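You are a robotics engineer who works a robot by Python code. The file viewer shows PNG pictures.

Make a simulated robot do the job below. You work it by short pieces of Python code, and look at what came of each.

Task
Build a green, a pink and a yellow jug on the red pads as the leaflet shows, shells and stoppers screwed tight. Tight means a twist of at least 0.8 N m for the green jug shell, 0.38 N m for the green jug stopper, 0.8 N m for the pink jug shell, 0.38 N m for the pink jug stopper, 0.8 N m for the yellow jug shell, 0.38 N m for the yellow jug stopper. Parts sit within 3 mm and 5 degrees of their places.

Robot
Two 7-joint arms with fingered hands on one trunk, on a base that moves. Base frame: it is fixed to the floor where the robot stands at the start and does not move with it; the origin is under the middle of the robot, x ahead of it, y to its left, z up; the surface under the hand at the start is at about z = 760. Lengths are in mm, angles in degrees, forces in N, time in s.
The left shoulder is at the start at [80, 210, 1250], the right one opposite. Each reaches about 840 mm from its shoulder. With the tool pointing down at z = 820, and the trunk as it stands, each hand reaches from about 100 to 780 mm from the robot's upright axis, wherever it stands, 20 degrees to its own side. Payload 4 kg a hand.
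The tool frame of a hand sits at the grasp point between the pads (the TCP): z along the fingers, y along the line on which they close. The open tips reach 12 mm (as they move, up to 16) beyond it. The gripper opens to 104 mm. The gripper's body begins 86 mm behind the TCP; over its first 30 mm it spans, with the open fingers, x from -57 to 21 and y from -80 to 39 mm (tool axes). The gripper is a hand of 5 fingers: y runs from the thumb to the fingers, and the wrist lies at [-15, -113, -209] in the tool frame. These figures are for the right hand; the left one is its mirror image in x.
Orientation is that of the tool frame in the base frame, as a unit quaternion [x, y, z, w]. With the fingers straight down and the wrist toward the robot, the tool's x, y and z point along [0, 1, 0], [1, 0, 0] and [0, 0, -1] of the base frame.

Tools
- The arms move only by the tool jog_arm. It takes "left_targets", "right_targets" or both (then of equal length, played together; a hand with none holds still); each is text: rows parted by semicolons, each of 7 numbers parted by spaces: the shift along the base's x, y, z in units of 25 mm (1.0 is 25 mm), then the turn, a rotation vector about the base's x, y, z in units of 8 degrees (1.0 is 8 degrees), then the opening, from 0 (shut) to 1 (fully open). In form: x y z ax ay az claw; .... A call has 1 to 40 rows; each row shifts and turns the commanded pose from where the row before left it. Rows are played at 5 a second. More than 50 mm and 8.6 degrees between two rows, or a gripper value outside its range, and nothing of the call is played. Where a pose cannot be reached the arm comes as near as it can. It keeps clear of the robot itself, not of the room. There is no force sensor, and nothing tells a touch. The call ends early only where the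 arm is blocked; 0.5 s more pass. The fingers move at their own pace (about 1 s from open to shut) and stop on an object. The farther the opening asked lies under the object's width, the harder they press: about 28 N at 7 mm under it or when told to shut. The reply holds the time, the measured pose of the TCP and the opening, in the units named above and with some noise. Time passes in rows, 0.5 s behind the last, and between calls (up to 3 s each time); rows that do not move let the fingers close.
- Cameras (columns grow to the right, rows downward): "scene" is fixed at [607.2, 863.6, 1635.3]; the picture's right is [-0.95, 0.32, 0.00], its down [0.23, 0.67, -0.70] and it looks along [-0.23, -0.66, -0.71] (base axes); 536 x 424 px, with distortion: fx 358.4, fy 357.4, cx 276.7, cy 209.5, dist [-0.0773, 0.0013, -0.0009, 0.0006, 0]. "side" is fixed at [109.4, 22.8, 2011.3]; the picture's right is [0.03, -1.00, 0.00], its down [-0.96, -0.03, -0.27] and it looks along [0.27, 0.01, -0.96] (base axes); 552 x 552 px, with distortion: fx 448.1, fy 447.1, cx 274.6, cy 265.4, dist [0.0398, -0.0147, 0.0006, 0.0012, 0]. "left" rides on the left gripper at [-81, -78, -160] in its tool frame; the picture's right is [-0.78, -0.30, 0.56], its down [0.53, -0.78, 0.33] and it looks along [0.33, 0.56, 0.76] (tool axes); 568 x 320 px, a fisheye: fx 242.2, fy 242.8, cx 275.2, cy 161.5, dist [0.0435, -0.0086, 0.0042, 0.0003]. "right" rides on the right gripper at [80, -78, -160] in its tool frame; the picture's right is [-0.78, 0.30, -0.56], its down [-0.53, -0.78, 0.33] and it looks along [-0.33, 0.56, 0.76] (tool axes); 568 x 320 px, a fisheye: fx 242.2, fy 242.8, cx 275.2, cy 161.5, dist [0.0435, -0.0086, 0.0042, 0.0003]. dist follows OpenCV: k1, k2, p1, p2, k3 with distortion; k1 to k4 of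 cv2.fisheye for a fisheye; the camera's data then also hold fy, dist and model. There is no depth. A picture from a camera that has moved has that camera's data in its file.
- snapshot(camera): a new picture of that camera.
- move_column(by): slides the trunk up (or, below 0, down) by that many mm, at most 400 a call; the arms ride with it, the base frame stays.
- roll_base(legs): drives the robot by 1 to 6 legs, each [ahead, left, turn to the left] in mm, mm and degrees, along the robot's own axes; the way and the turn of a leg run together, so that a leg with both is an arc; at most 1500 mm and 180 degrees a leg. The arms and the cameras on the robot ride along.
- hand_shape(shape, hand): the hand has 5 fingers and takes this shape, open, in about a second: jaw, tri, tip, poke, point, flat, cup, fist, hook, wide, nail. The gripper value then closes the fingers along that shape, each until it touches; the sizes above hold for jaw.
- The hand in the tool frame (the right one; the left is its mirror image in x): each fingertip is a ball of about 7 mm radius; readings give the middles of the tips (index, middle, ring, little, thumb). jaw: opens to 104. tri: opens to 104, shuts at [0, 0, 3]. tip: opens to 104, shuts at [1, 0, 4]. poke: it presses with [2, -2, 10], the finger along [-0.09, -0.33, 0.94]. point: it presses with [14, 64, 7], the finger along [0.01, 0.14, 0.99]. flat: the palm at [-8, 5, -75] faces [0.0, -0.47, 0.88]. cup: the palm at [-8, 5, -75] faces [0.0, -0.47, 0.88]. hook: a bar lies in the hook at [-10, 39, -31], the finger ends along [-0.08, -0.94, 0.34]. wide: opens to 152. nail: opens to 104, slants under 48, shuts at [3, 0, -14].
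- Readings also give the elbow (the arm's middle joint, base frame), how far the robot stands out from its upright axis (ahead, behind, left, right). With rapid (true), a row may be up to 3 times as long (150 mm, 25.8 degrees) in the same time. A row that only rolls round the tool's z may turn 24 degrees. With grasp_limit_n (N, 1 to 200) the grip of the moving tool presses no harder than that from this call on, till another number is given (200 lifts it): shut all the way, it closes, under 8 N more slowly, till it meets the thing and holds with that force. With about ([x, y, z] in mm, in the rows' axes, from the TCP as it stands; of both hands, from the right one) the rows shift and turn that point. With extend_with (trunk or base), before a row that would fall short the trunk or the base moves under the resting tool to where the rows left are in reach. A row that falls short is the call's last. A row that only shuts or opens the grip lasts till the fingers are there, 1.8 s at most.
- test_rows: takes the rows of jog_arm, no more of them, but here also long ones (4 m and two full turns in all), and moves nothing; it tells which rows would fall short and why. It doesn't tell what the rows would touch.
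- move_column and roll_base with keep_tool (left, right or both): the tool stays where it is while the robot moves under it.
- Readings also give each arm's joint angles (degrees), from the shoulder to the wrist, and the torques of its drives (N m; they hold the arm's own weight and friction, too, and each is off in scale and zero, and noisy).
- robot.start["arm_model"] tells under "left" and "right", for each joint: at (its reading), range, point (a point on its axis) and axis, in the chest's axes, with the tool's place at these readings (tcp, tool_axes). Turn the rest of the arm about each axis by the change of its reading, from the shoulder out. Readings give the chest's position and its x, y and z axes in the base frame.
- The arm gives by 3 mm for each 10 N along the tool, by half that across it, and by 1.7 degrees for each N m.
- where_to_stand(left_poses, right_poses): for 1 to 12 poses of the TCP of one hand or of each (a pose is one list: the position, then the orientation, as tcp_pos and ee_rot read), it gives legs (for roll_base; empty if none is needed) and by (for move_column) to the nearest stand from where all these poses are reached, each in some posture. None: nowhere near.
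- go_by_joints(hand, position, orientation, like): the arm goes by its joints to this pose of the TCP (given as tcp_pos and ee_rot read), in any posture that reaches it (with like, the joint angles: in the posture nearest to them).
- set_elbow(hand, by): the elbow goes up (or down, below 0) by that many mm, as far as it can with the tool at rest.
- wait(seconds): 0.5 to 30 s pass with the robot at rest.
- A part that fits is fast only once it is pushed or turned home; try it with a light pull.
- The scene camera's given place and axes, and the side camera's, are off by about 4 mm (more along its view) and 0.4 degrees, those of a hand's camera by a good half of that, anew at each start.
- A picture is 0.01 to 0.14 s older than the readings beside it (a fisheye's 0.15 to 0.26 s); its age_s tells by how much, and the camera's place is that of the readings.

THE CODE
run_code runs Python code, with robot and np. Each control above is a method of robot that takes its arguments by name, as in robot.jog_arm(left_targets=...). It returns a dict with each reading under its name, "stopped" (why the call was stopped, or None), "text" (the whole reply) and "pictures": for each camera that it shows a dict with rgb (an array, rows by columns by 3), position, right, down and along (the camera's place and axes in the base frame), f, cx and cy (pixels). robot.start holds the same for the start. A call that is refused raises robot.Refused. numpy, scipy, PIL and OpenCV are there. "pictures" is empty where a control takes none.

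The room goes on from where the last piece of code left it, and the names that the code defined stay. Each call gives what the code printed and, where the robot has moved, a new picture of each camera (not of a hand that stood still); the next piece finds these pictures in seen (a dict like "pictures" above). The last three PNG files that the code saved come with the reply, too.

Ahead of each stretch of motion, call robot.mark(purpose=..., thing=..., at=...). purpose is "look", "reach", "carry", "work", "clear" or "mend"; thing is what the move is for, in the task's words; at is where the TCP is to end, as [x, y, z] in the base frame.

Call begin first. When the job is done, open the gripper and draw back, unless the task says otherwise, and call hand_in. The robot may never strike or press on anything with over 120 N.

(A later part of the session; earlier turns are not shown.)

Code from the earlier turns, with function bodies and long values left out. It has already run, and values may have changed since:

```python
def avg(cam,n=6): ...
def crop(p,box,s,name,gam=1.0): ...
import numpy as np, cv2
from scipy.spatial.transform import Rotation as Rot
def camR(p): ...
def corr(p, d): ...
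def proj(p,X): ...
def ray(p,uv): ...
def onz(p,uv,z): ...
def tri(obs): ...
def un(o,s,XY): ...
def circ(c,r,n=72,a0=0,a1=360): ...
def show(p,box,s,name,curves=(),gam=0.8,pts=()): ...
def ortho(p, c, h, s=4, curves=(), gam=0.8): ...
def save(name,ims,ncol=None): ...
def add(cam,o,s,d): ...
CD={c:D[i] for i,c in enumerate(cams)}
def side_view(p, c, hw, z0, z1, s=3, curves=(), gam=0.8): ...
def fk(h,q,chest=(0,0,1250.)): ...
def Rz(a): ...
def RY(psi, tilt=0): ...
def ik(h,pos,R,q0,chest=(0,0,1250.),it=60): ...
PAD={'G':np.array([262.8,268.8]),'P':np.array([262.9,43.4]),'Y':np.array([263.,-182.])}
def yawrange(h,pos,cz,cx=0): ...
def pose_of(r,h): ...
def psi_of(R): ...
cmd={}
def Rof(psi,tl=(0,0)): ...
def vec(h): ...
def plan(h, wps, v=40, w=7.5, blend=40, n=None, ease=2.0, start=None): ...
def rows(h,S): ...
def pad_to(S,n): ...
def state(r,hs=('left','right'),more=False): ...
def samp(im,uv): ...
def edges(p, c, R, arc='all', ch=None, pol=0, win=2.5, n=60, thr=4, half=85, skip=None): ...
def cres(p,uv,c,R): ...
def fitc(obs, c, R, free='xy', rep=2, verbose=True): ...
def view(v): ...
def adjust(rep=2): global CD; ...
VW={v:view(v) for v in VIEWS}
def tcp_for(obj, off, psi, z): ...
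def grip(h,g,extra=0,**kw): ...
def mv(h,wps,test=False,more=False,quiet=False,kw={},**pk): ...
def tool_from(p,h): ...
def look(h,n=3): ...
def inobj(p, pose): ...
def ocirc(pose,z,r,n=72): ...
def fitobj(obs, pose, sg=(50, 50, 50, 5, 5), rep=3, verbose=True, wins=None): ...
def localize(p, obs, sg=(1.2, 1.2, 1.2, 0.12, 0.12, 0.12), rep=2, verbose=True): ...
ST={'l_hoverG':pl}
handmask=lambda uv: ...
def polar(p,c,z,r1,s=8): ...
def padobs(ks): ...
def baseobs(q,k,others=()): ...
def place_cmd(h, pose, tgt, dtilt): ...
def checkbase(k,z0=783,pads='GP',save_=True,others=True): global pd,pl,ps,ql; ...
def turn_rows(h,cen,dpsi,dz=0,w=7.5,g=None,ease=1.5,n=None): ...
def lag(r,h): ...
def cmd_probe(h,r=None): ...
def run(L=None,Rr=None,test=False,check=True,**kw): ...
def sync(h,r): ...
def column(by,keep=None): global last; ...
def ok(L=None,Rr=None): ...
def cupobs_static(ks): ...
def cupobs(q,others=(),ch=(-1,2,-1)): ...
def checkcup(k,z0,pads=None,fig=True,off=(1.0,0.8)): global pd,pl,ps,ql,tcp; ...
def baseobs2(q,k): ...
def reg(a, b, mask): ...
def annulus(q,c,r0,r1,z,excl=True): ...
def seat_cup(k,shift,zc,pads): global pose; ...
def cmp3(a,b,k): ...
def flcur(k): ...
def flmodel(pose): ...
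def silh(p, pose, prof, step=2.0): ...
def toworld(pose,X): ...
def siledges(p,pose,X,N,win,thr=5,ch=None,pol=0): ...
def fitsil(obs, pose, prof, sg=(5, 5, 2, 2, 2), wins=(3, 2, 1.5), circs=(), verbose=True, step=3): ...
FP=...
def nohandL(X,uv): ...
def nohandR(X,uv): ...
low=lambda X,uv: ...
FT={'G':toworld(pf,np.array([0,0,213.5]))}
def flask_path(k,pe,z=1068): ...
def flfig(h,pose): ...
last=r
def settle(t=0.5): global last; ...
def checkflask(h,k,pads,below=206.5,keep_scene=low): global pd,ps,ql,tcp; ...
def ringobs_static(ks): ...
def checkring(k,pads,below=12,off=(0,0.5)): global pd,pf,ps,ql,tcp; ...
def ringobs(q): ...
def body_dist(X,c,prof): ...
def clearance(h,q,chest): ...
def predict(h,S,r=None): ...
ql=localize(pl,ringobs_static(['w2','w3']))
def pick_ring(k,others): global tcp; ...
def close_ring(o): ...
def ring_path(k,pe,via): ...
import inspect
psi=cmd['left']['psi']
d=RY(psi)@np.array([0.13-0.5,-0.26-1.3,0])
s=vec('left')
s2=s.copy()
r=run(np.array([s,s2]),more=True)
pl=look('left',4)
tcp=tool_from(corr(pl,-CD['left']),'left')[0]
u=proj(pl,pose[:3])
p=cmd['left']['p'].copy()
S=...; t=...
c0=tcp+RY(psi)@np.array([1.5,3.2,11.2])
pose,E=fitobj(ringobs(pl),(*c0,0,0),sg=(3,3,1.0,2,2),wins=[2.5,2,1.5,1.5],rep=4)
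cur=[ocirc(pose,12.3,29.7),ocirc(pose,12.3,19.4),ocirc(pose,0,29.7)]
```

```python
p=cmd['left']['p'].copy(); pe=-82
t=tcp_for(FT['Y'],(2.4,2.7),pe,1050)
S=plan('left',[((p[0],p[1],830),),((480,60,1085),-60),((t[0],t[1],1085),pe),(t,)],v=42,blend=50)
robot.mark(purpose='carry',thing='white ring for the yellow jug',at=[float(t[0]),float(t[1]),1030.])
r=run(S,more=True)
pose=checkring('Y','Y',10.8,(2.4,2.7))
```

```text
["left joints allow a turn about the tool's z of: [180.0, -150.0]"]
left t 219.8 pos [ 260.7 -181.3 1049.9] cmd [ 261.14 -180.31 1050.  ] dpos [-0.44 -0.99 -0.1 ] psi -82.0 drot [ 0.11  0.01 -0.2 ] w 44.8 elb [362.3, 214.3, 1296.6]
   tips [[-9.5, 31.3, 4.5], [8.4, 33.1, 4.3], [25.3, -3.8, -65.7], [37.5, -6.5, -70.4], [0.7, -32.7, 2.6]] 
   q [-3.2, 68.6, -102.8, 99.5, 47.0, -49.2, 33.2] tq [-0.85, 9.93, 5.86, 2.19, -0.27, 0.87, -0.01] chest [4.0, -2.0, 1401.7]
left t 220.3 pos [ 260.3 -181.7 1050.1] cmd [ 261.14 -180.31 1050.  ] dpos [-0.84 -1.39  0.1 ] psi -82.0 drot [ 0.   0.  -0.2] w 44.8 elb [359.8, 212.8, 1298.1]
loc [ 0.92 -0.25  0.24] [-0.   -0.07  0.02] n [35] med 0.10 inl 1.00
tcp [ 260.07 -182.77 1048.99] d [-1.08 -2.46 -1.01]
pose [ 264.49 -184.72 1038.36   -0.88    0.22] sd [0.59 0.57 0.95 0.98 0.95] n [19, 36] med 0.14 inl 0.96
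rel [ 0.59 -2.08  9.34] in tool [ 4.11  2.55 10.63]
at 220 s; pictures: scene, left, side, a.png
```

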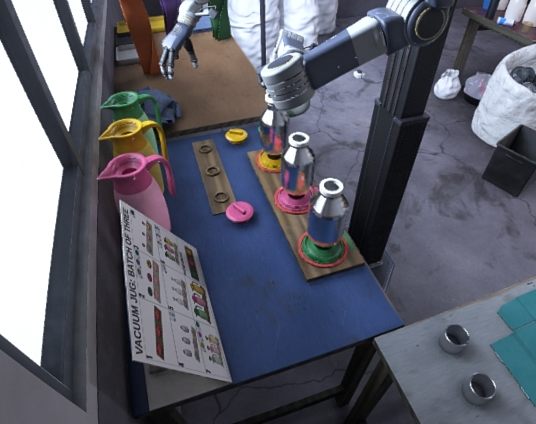

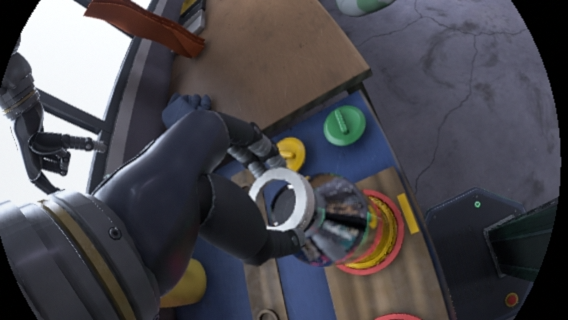

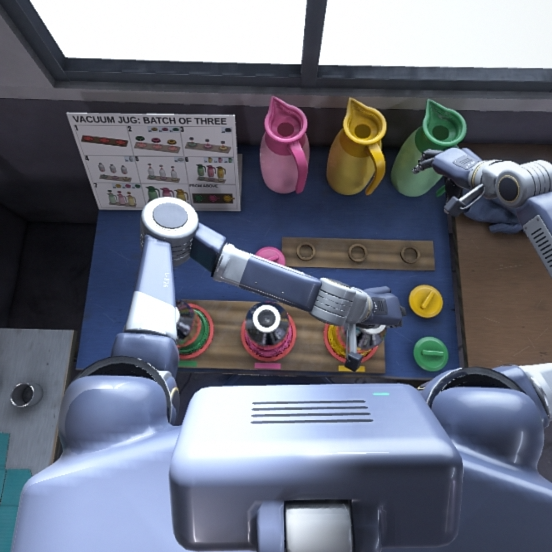

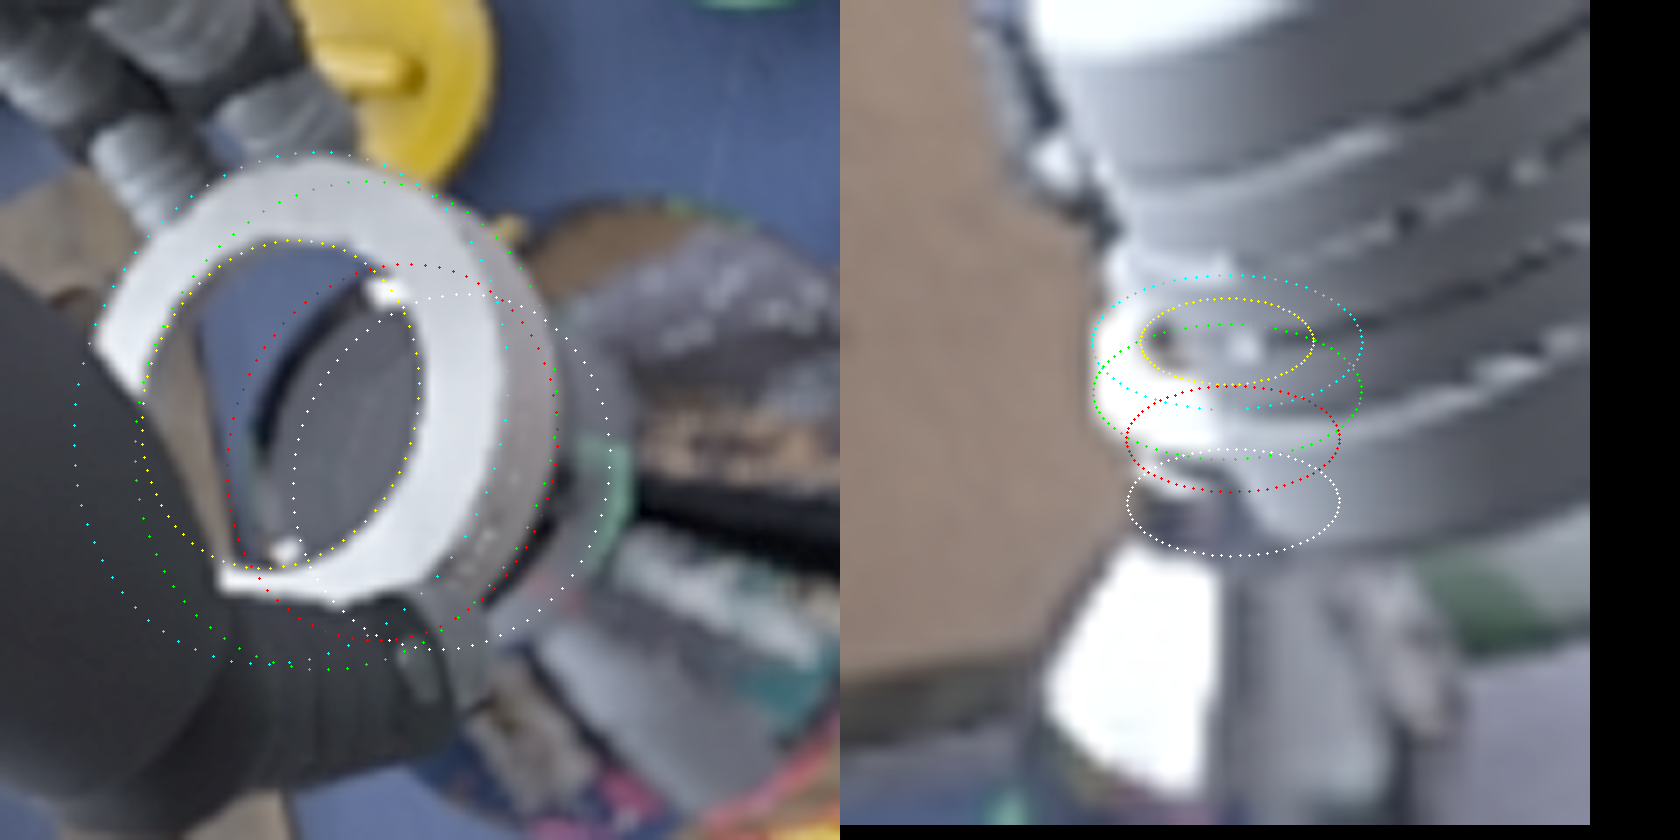

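```python
p=cmd['left']['p'].copy(); t=p+[-0.9,1.8,0]
S=plan('left',[((t[0],t[1],1044),),((t[0],t[1],1031),)],v=4,blend=2,ease=1.0)
r=run(S,more=True)
robot.mark(purpose='work',thing='white ring for the yellow jug',at=[float(t[0]),float(t[1]),1029.])
r=mv('left',[((t[0],t[1],1026),)],v=2,ease=1,more=True)
pose=checkring('Y','Y',10.6,(4,2.5))
```

```text
["left joints allow a turn about the tool's z of: [180.0, -150.0]"]
left t 222.6 pos [ 258.8 -179.5 1031.4] cmd [ 260.24 -178.51 1031.  ] dpos [-1.44 -0.99  0.4 ] psi -82.0 drot [ 0.   0.  -0.2] w 44.8 elb [359.3, 214.0, 1287.6]
   tips [[-9.5, 31.3, 4.5], [8.4, 33.1, 4.3], [25.3, -3.8, -65.7], [37.5, -6.5, -70.4], [0.7, -32.7, 2.6]] 
   q [-2.8, 67.0, -105.0, 98.4, 44.9, -47.0, 33.6] tq [-0.5, 9.78, 5.23, 2.27, -0.22, 0.88, -0.07] chest [3.7, -2.1, 1399.7]
["left joints allow a turn about the tool's z of: [20.0, -150.0]"]
left t 223.7 pos [ 259.3 -179.2 1029.4] cmd [ 260.24 -178.51 1026.  ] dpos [-0.94 -0.69  3.4 ] psi -82.0 drot [-0.12  0.11 -0.09] w 44.8 elb [358.8, 217.0, 1284.0]
   tips [[-9.5, 31.3, 4.5], [8.4, 33.1, 4.3], [25.3, -3.8, -65.7], [37.5, -6.5, -70.4], [0.7, -32.7, 2.6]] 
   q [-2.7, 66.6, -105.2, 98.1, 44.4, -46.7, 33.5] tq [-1.09, 9.62, 3.51, 1.21, -0.07, 0.21, -0.1] chest [3.3, -1.8, 1399.8]
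left t 224.2 pos [ 259.4 -179.3 1029.4] cmd [ 260.24 -178.51 1026.  ] dpos [-0.84 -0.79  3.4 ] psi -82.0 drot [-0.12  0.11 -0.09] w 44.8 elb [358.8, 217.0, 1284.0]
loc [ 0.14 -0.21 -0.2 ] [ 0.01 -0.01  0.  ] n [35] med 0.11 inl 1.00
tcp [ 260.42 -179.31 1028.68] d [ 0.18 -0.81  2.68]
pose [ 264.73 -181.2  1018.9    -0.61    0.05] sd [0.6  0.6  1.   0.96 0.96] n [19, 37] med 0.14 inl 0.95
rel [  0.83   1.45 -10.13] in tool [4.01 2.46 9.78]
at 224 s; pictures: scene, left, side, a.png
```

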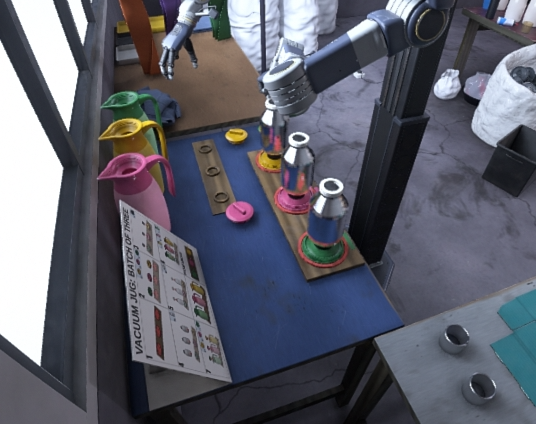

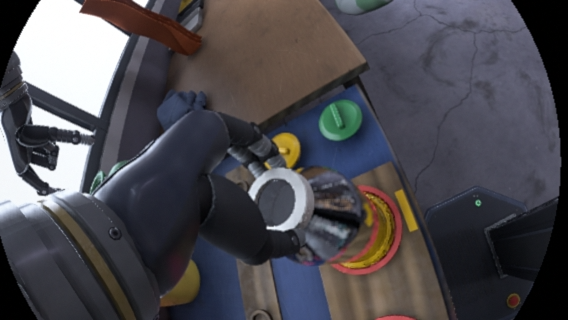

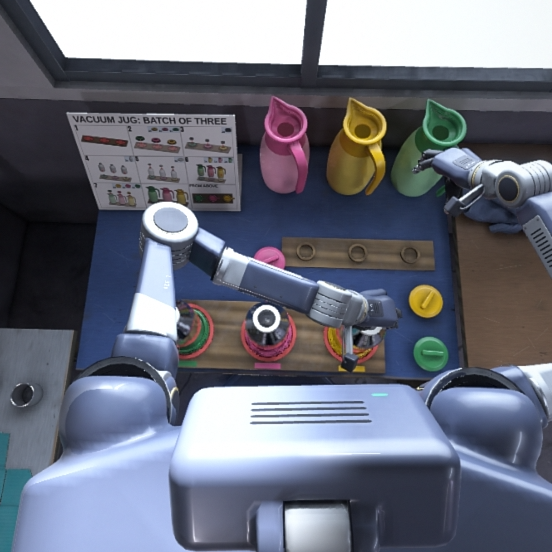

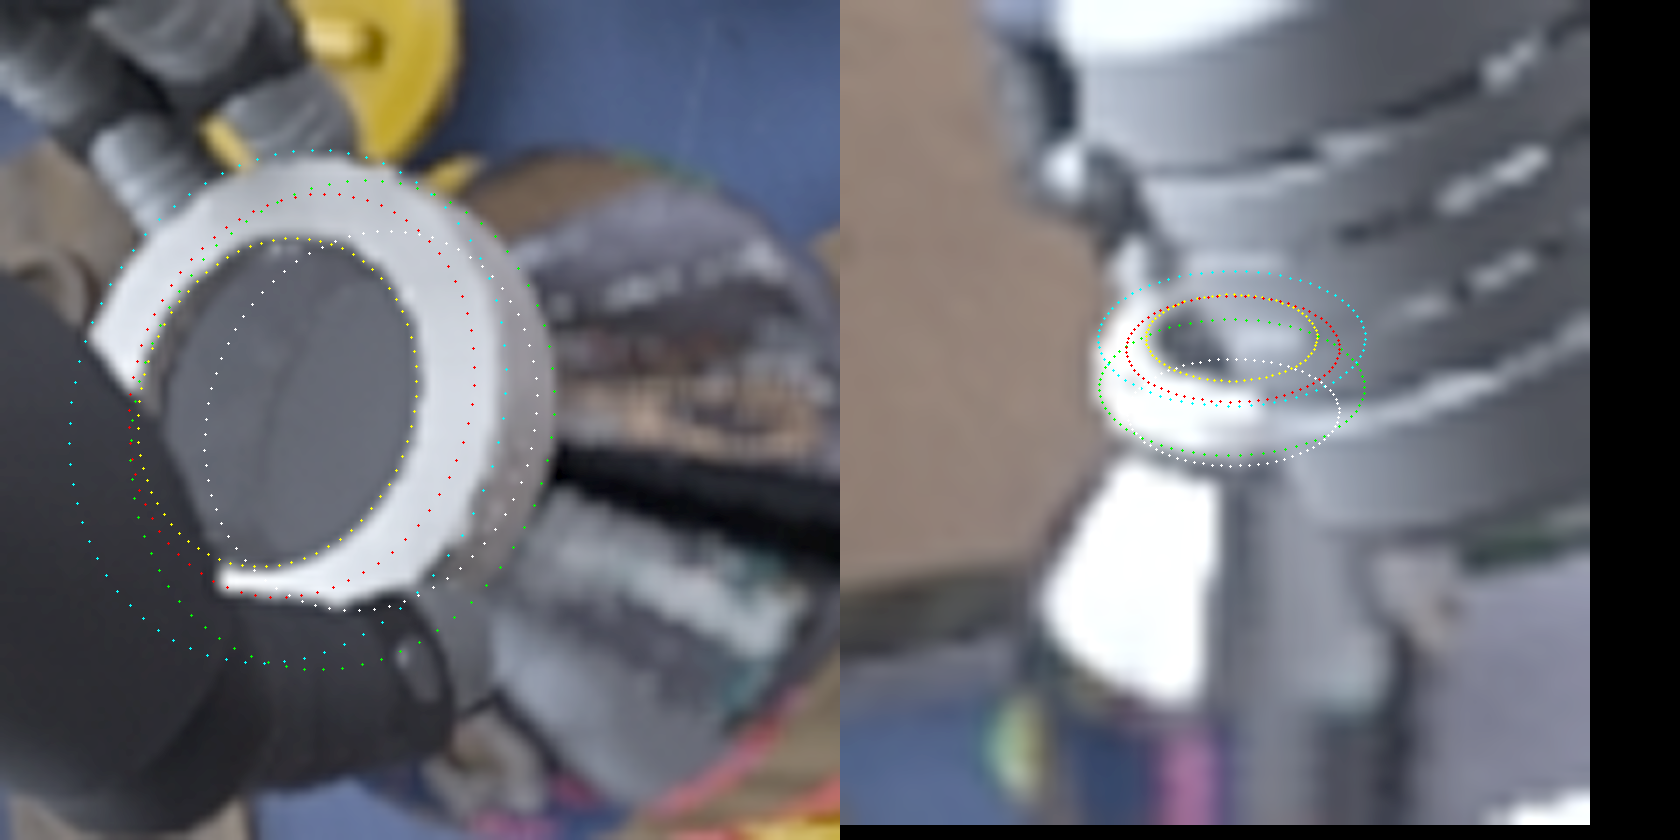

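```python
p=cmd['left']['p'].copy()
s0=vec('left'); s0[2]=1029.8; s1=s0.copy(); s1[4]=0.78
ps=corr(avg('scene',3),CD['scene'])
ims=[]
for park,psi in (((230,560,1150),10),((280,520,1200),0)):
    S=plan('left',[((p[0],p[1],1095),),((340,150,1160),-50),((350,420,1170),-10),(park,psi)],v=48,blend=70,start=s1)
    print(ok(np.r_[[s0],[s1],S],None))
    q=np.array(last['left_joint angles']); ch=np.array(last['chest position'])
    for s in S: q,e=ik('left',s[:3],Rof(s[3],s[5:7]),q,ch)
    P,R,pts,ax=fk('left',q,ch); print(q,e,pts[3])
    u=np.linspace(0,1,20)[:,None]; C=np.r_[pts[1]+(pts[3]-pts[1])*u,pts[3]+(pts[5]-pts[3])*u,pts[5]+(P-pts[5])*u]
    ims.append(show(ps,(150,0,536,424),2,None,[C,C-[0,0,160]],0.8))
save('a.png',ims)
```

```text
True
[ 107.    123.45 -137.43   98.91  164.    -21.82  -59.04] 0.1516169196950925 [  -3.81  433.67 1578.15]
True
[ 107.    124.   -127.34   97.31  164.    -32.58  -61.53] 0.12241442014547468 [  -6.    432.73 1578.31]
at 224 s; pictures: scene, side, a.png
```

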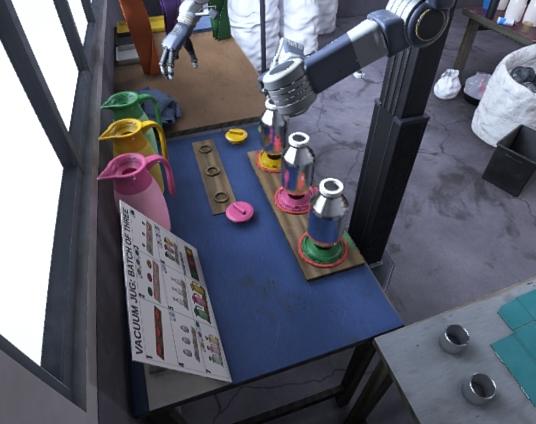

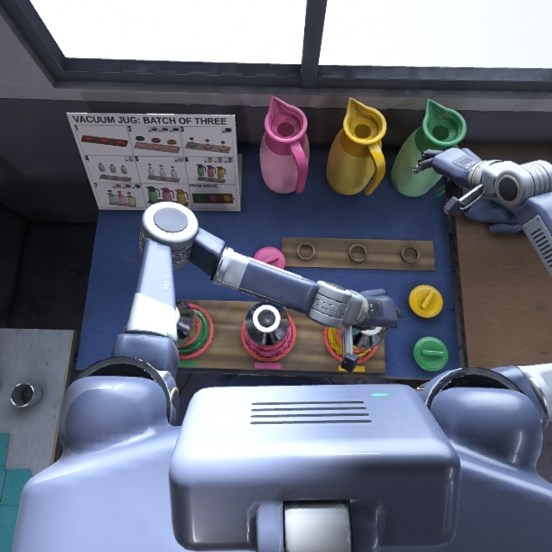

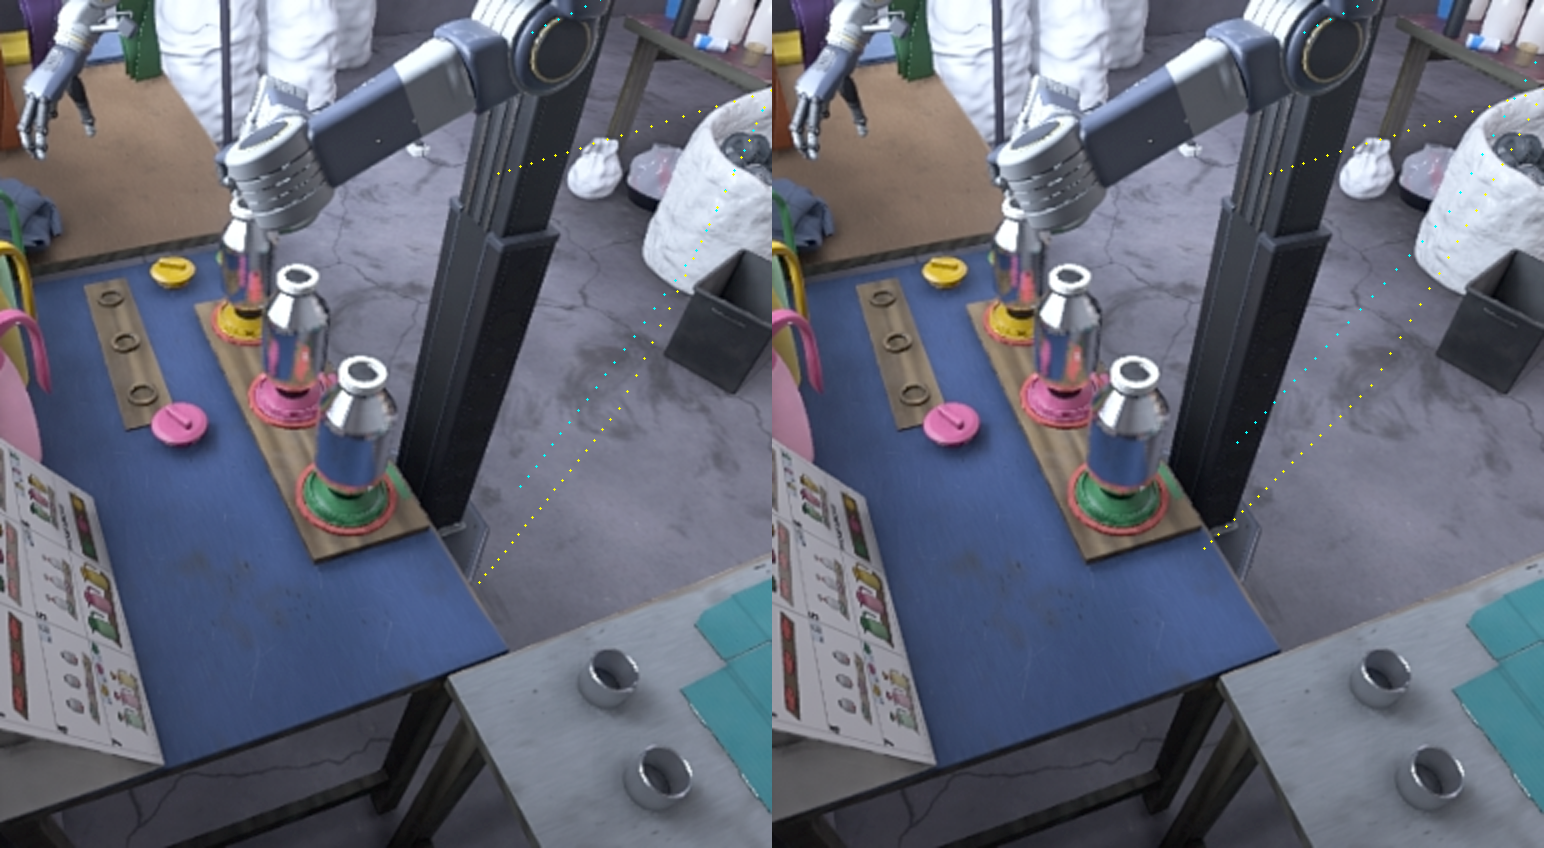

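```python
def trows(h,S,other=None):
    S=np.array(S,float); kw={h+'_targets':rows(h,S)}
    if other is not None:
        o='left' if h=='right' else 'right'; kw[o+'_targets']=rows(o,pad_to(np.array(other,float),len(S)))
    return robot.test_rows(**kw)
def st(p,psi,g=0.9,tl=(0,0)): return np.array([p[0],p[1],p[2],psi,g,tl[0],tl[1]],float)
LP=[st((300,-150,1120),-80),st((480,150,1150),-30),st((470,450,1150),10),st((330,620,1120),45)]
c=np.array([262,-181]); z=1045-65
S=[st((540,-300,1130),30)]*4+[st((c[0]+100,c[1],z+60),60),st((c[0],c[1],z),90)]+[st((c[0],c[1],z),a) for a in range(105,400,15)]
r=trows('right',S,LP); print(r['text']); print(r.keys())
```

```text
right hand would fall short: row 21, 22, 23, 24, 25, 26 (row 21: joint 3, 7 at its end (1 is at the shoulder); short by 1.0 mm and 8.0 degrees; another posture of the arm reaches the last pose; with extend_with the robot looks for a place from which the rows are in reach)
left fingertips at the last pose, as now bent (base frame): [[359.0, 635.0, 1116.0], [347.0, 650.0, 1116.0], [310.0, 635.0, 1186.0], [300.0, 642.0, 1192.0], [307.0, 597.0, 1118.0]]
right fingertips at the last pose, as now bent (base frame): [[304.0, -147.0, 977.0], [313.0, -163.0, 977.0], [268.0, -207.0, 1036.0], [273.0, -217.0, 1043.0], [215.0, -209.0, 978.0]]
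dict_keys(['stopped', 'text', 'right hand would fall short', 'left fingertips at the last pose, as now bent (base frame)', 'right fingertips at the last pose, as now bent (base frame)', 'pictures'])
at 224 s; pictures: scene, side
```

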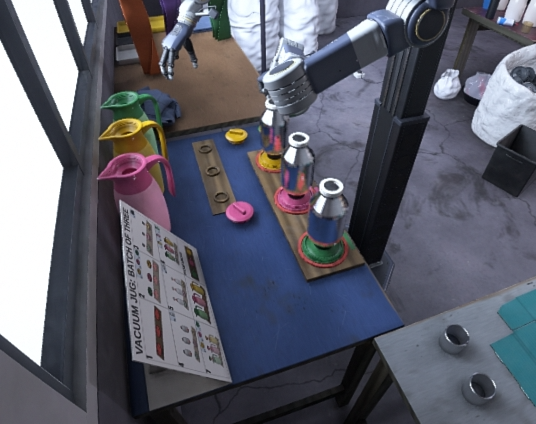

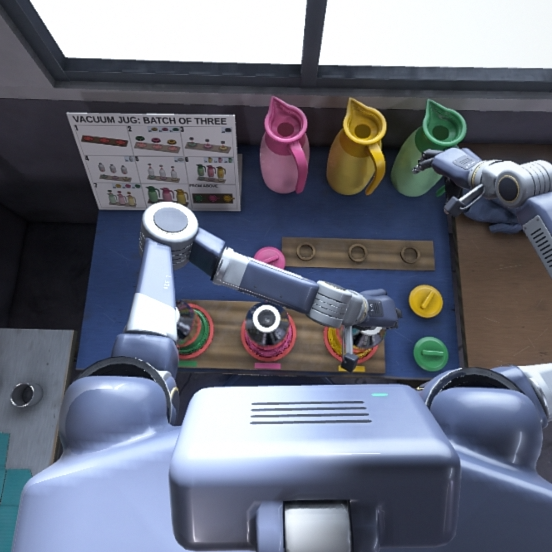

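```python
import re
def fails(r,h):
    k=h+' hand would fall short'
    if k not in r: return [],''
    t=str(r[k]); a=t.split('(')[0]; return [int(x)-1 for x in re.findall(r'\d+',a)], t[t.find('('):][:90]
def rng(c,z,chest=1465,base=(0,0),p0=90):
    cc=np.array(c[:2],float)-base; zz=z-(chest-1400); out=[]
    for sg in (1,-1):
        pre=[st((540,-300,1130),30)]*4+[st((max(cc[0]+60,400),cc[1]*.5-100,zz+30),60),st((cc[0],cc[1],zz),p0)]
        A=[p0+sg*a for a in range(8,270,8)]
        S=pre+[st((cc[0],cc[1],zz),a) for a in A]
        f,why=fails(trows('right',S,LP),'right')
        if f and f[0]<len(pre): out.append('start fails '+why)
        elif f: out.append('%d %s'%(A[f[0]-len(pre)]-sg*8,why[8:50]))
        else: out.append('>%d'%A[-1])
    return out
for k in 'YPG':
    for z in (1045,1150,1310):
        print(k,z,rng(PAD[k],z))
```

```text
Y 1045 ['306  joint 3, 7 at its end (1 is at the should', "10  the arm would meet the robot's body; shor"]
Y 1150 ['322  joint 3, 7 at its end (1 is at the should', "34  the arm would meet the robot's body; shor"]
Y 1310 ["226  the arm would meet the robot's body; shor", "50  the arm would meet the robot's body; shor"]
P 1045 ['290  joint 7 at its end (1 is at the shoulder)', '-166  joint 2, 7 at its end (1 is at the should']
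P 1150 ['290  joint 7 at its end (1 is at the shoulder)', '-46  joint 6, 7 at its end (1 is at the should']
P 1310 ["258  the arm would meet the robot's body; shor", "26  the arm would meet the robot's body; shor"]
G 1045 ['170  joint 4 at its end (1 is at the shoulder)', '-46  joint 4 at its end (1 is at the shoulder)']
G 1150 ['194  joint 4 at its end (1 is at the shoulder)', '-70  joint 4 at its end (1 is at the shoulder)']
G 1310 ['194  joint 6 at its end (1 is at the shoulder)', "42  the arm would meet the robot's body; shor"]
at 224 s; pictures: scene, side
```

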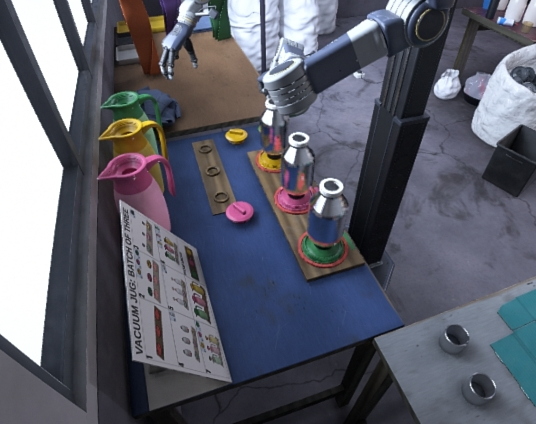

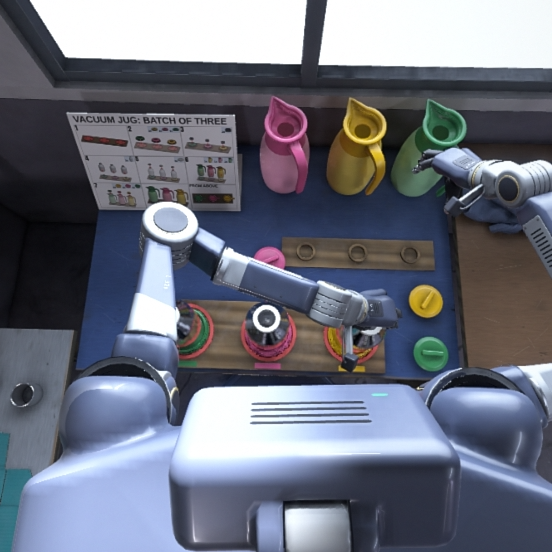

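```python
print(VW.keys() if isinstance(VW,dict) else len(VW)); print(ST.keys() if isinstance(ST,dict) else len(ST))
for k,v in VW.items():
    try: print(k, v['position'].round(0), np.round(v['along'],2))
    except Exception as e: print(k,type(v))
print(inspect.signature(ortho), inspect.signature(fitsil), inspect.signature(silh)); print(FP)
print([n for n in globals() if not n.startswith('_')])
```

```text
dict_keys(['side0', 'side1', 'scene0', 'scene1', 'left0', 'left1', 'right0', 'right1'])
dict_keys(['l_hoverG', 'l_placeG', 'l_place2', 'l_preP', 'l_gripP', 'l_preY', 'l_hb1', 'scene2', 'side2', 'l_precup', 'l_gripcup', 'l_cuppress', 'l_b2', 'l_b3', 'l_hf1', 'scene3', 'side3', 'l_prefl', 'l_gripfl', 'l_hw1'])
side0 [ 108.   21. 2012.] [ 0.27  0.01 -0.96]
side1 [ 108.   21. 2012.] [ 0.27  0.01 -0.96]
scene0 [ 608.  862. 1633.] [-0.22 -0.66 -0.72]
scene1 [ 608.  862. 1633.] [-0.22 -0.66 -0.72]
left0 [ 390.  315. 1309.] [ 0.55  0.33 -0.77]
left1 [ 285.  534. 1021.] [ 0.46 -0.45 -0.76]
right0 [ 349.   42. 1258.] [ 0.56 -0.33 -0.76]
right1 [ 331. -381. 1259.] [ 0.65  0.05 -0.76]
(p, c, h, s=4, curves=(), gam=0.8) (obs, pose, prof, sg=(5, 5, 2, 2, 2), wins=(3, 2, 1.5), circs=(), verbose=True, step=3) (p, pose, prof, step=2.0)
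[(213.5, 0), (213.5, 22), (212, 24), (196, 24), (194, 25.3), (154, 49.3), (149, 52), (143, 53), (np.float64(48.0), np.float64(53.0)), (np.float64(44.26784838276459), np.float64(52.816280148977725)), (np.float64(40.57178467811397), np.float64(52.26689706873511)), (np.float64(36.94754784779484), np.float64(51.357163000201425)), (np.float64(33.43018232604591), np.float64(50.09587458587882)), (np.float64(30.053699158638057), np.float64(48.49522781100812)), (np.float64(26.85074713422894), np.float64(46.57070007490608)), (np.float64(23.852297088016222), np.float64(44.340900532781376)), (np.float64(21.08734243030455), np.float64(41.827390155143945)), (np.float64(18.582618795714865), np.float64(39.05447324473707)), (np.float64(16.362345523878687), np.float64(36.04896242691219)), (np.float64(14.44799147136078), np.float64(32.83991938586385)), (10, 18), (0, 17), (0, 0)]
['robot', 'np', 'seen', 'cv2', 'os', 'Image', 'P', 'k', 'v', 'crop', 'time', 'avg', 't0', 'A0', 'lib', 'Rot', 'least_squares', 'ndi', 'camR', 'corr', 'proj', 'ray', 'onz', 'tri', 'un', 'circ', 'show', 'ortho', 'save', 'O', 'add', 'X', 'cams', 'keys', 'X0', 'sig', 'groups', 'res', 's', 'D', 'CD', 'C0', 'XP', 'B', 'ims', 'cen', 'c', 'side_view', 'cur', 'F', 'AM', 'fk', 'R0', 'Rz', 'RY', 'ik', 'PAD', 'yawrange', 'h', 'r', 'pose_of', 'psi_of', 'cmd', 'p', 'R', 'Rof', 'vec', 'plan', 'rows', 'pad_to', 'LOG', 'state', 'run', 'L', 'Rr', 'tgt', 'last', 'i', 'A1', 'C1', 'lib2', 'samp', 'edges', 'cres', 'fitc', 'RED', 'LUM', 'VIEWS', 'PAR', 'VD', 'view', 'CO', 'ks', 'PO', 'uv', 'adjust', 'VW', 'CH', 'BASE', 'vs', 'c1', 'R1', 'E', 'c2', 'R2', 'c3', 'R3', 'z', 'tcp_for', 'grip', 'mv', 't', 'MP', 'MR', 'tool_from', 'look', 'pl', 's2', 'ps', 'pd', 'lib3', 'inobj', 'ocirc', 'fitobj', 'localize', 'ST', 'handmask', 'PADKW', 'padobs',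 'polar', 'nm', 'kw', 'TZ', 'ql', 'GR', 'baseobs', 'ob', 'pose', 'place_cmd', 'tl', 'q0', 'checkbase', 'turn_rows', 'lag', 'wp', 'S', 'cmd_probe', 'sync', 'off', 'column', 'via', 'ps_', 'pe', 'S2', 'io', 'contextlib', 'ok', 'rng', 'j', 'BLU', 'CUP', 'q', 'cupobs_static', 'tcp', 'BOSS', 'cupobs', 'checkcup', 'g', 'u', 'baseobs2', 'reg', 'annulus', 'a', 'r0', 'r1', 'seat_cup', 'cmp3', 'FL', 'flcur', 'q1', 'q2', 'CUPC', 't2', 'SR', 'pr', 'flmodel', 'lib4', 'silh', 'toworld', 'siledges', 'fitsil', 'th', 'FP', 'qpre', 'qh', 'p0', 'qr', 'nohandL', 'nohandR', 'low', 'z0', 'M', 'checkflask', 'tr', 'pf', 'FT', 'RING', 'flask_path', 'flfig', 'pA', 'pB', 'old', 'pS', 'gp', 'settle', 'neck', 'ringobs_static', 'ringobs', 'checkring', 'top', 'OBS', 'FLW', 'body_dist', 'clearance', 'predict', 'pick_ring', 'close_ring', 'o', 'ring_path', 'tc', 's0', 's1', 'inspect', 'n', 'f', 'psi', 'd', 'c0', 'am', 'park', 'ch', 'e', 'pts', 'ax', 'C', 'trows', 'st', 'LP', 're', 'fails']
at 224 s; pictures: none, as the robot has not moved
```

```python
ims=[ortho(ST['l_hoverG'],(*PAD['G'],784),90,5,gam=0.7),ortho(ST['l_hoverG'],(*PAD['P'],784),90,5,gam=0.7),ortho(VW['side0'],(*PAD['P'],784),90,5,gam=0.7),ortho(VW['side0'],(*PAD['Y'],784),90,5,gam=0.7)]
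ims=[cv2.resize(i,(600,600)) for i in ims]
save('a.png',ims,2)
save('b.png',[VW['right0']['rgb'],VW['right1']['rgb'],VW['left0']['rgb'],avg('right',2)['rgb']],2)
SH={'P':np.array([750,14.5]),'Y':np.array([750,-181.5]),'G':np.array([751,-378.])}
ims=[side_view(VW['right1'],SH['Y'],140,760,1050,2.2,gam=0.6),side_view(VW['right0'],SH['Y'],140,760,1050,2.2,gam=0.6),side_view(ps,SH['P'],140,760,1050,2.2,gam=0.7)]
save('c.png',ims)
```

```text
at 224 s; pictures: a.png, b.png, c.png
```

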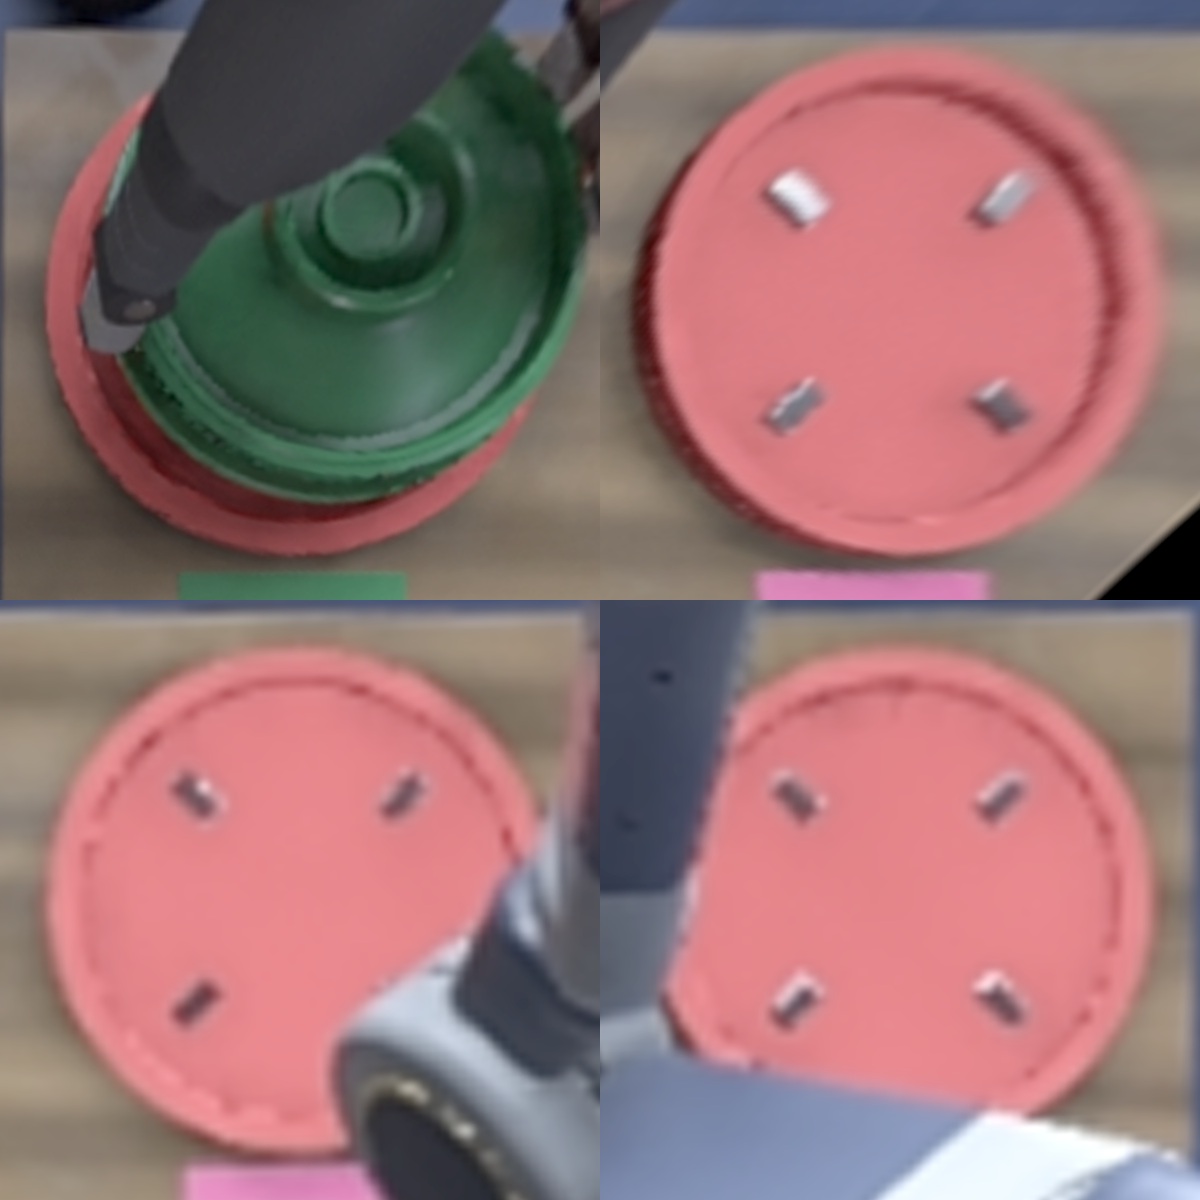

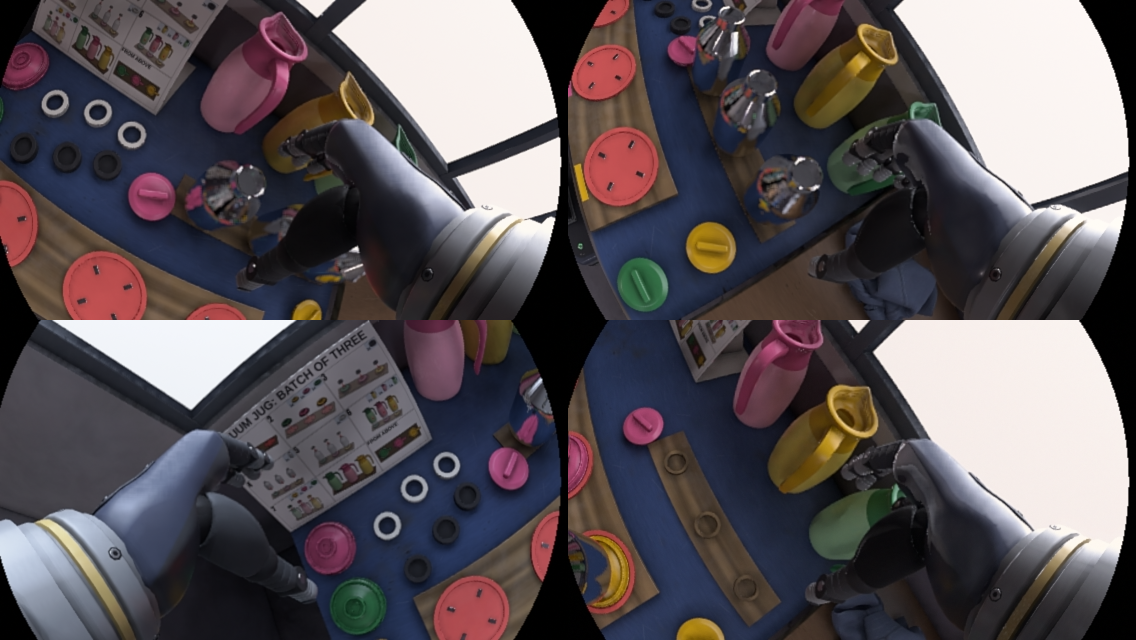

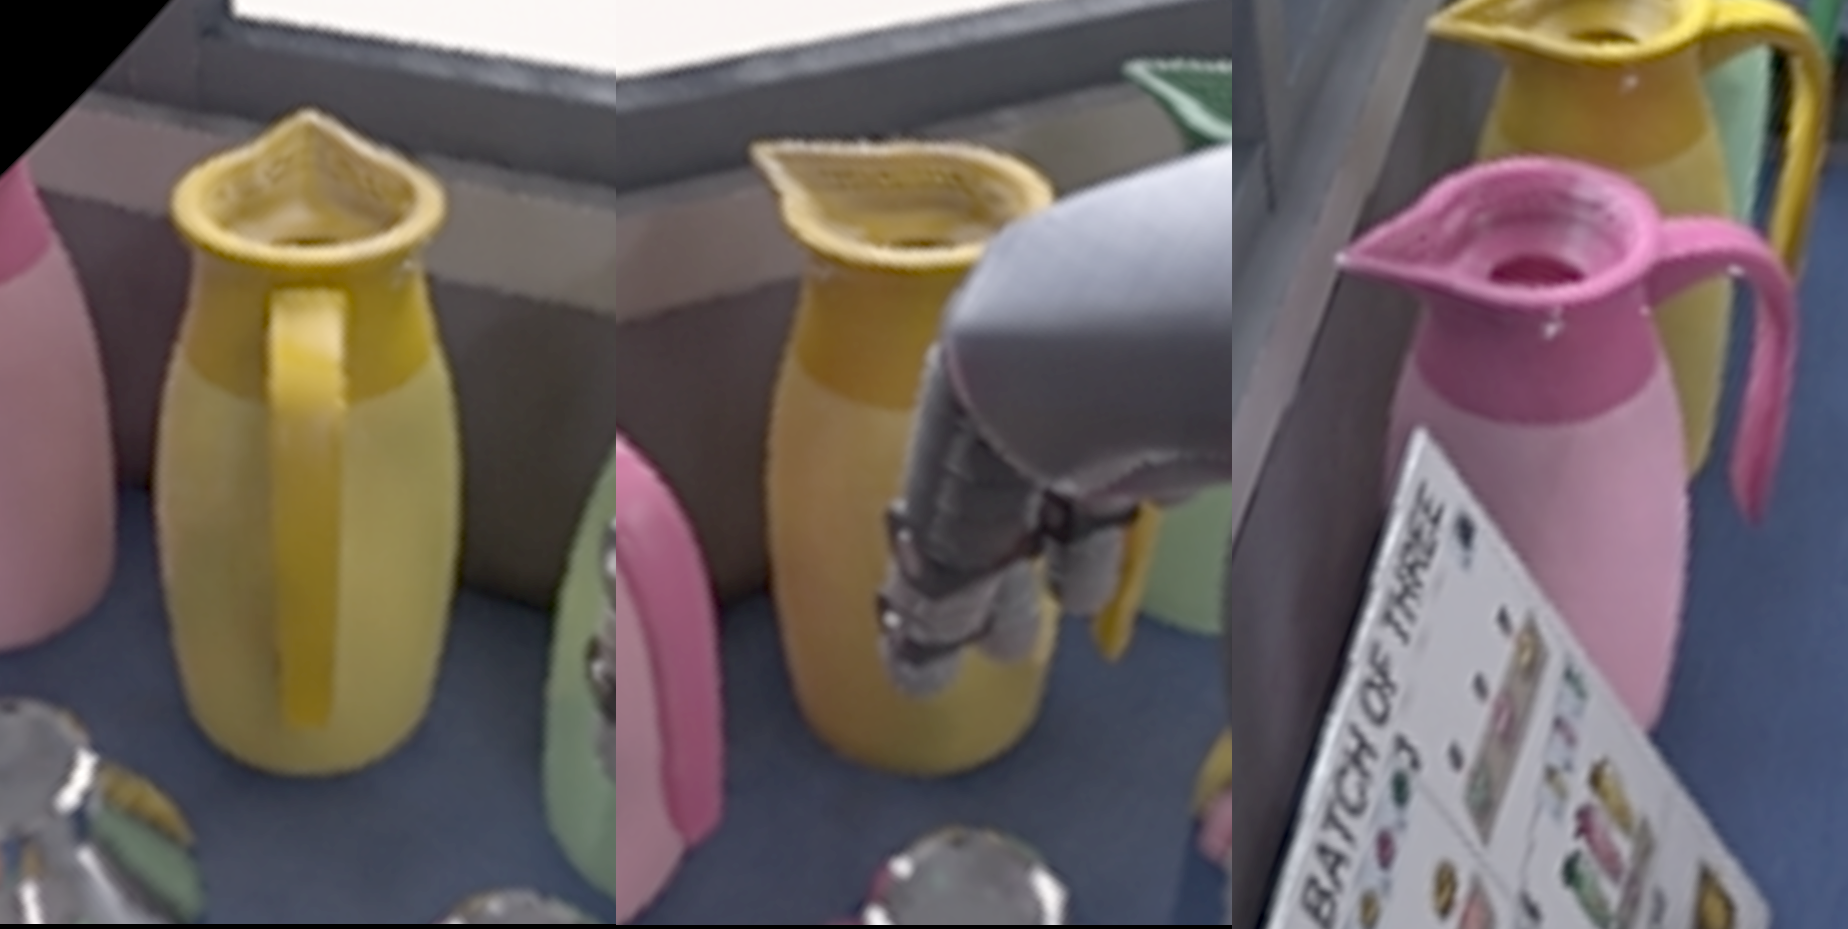

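```python
from scipy.interpolate import PchipInterpolator
def poseR(pose): return Rot.from_rotvec(np.radians([pose[3],pose[4],0])).as_matrix()
def silpts(p,pose,zs,Rf):
    # silhouette of a body of revolution: points and outward normals, for both sides
    Rm=poseR(pose); C=Rm.T@(p['position']-np.array(pose[:3])); r=Rf(zs); dr=(Rf(zs+.5)-Rf(zs-.5))
    rho=np.hypot(C[0],C[1]); a=np.arctan2(C[1],C[0]); k=(r+dr*(C[2]-zs))/rho; okk=np.abs(k)<0.999; out=[]
    for sg in (1,-1):
        ph=a+sg*np.arccos(np.clip(k,-1,1)); X=np.c_[r*np.cos(ph),r*np.sin(ph),zs]; N=np.c_[np.cos(ph),np.sin(ph),-dr]; N/=np.linalg.norm(N,axis=1)[:,None]
        out.append((X@Rm.T+pose[:3],N@Rm.T,okk))
    return out
SPZ=np.array([0,30,80,120,160,207,240,255,265.]); SPR=np.array([62,67,71,70,65,54,46,44,45.])
Rf=PchipInterpolator(SPZ,SPR)
def shellcur(p,pose,H=275,Rr=52):
    s=silpts(p,pose,np.arange(2,262,6.),Rf)
    return [np.r_[s[0][0][s[0][2]],s[1][0][s[1][2]]],ocirc(pose,H-3,Rr),ocirc(pose,0,float(Rf(0))),ocirc(pose,207,float(Rf(207)))]
pr2=look('right',5); pd=corr(avg('side',5),CD['side']); ps=corr(avg('scene',5),CD['scene'])
po=np.array([750,-181.5,761,0,0.])
ims=[side_view(v,SH['Y'],110,760,1050,2.6,shellcur(v,po),gam=0.6) for v in (VW['right1'],VW['right0'],pr2)]
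save('a.png',ims)
ims=[side_view(v,SH[k],110,760,1050,2.6,shellcur(v,np.r_[SH[k],761,0,0]),gam=0.6) for v,k in ((pd,'Y'),(ps,'P'),(VW['right0'],'P'))]
save('b.png',ims)
```

```text
at 224 s; pictures: a.png, b.png
```

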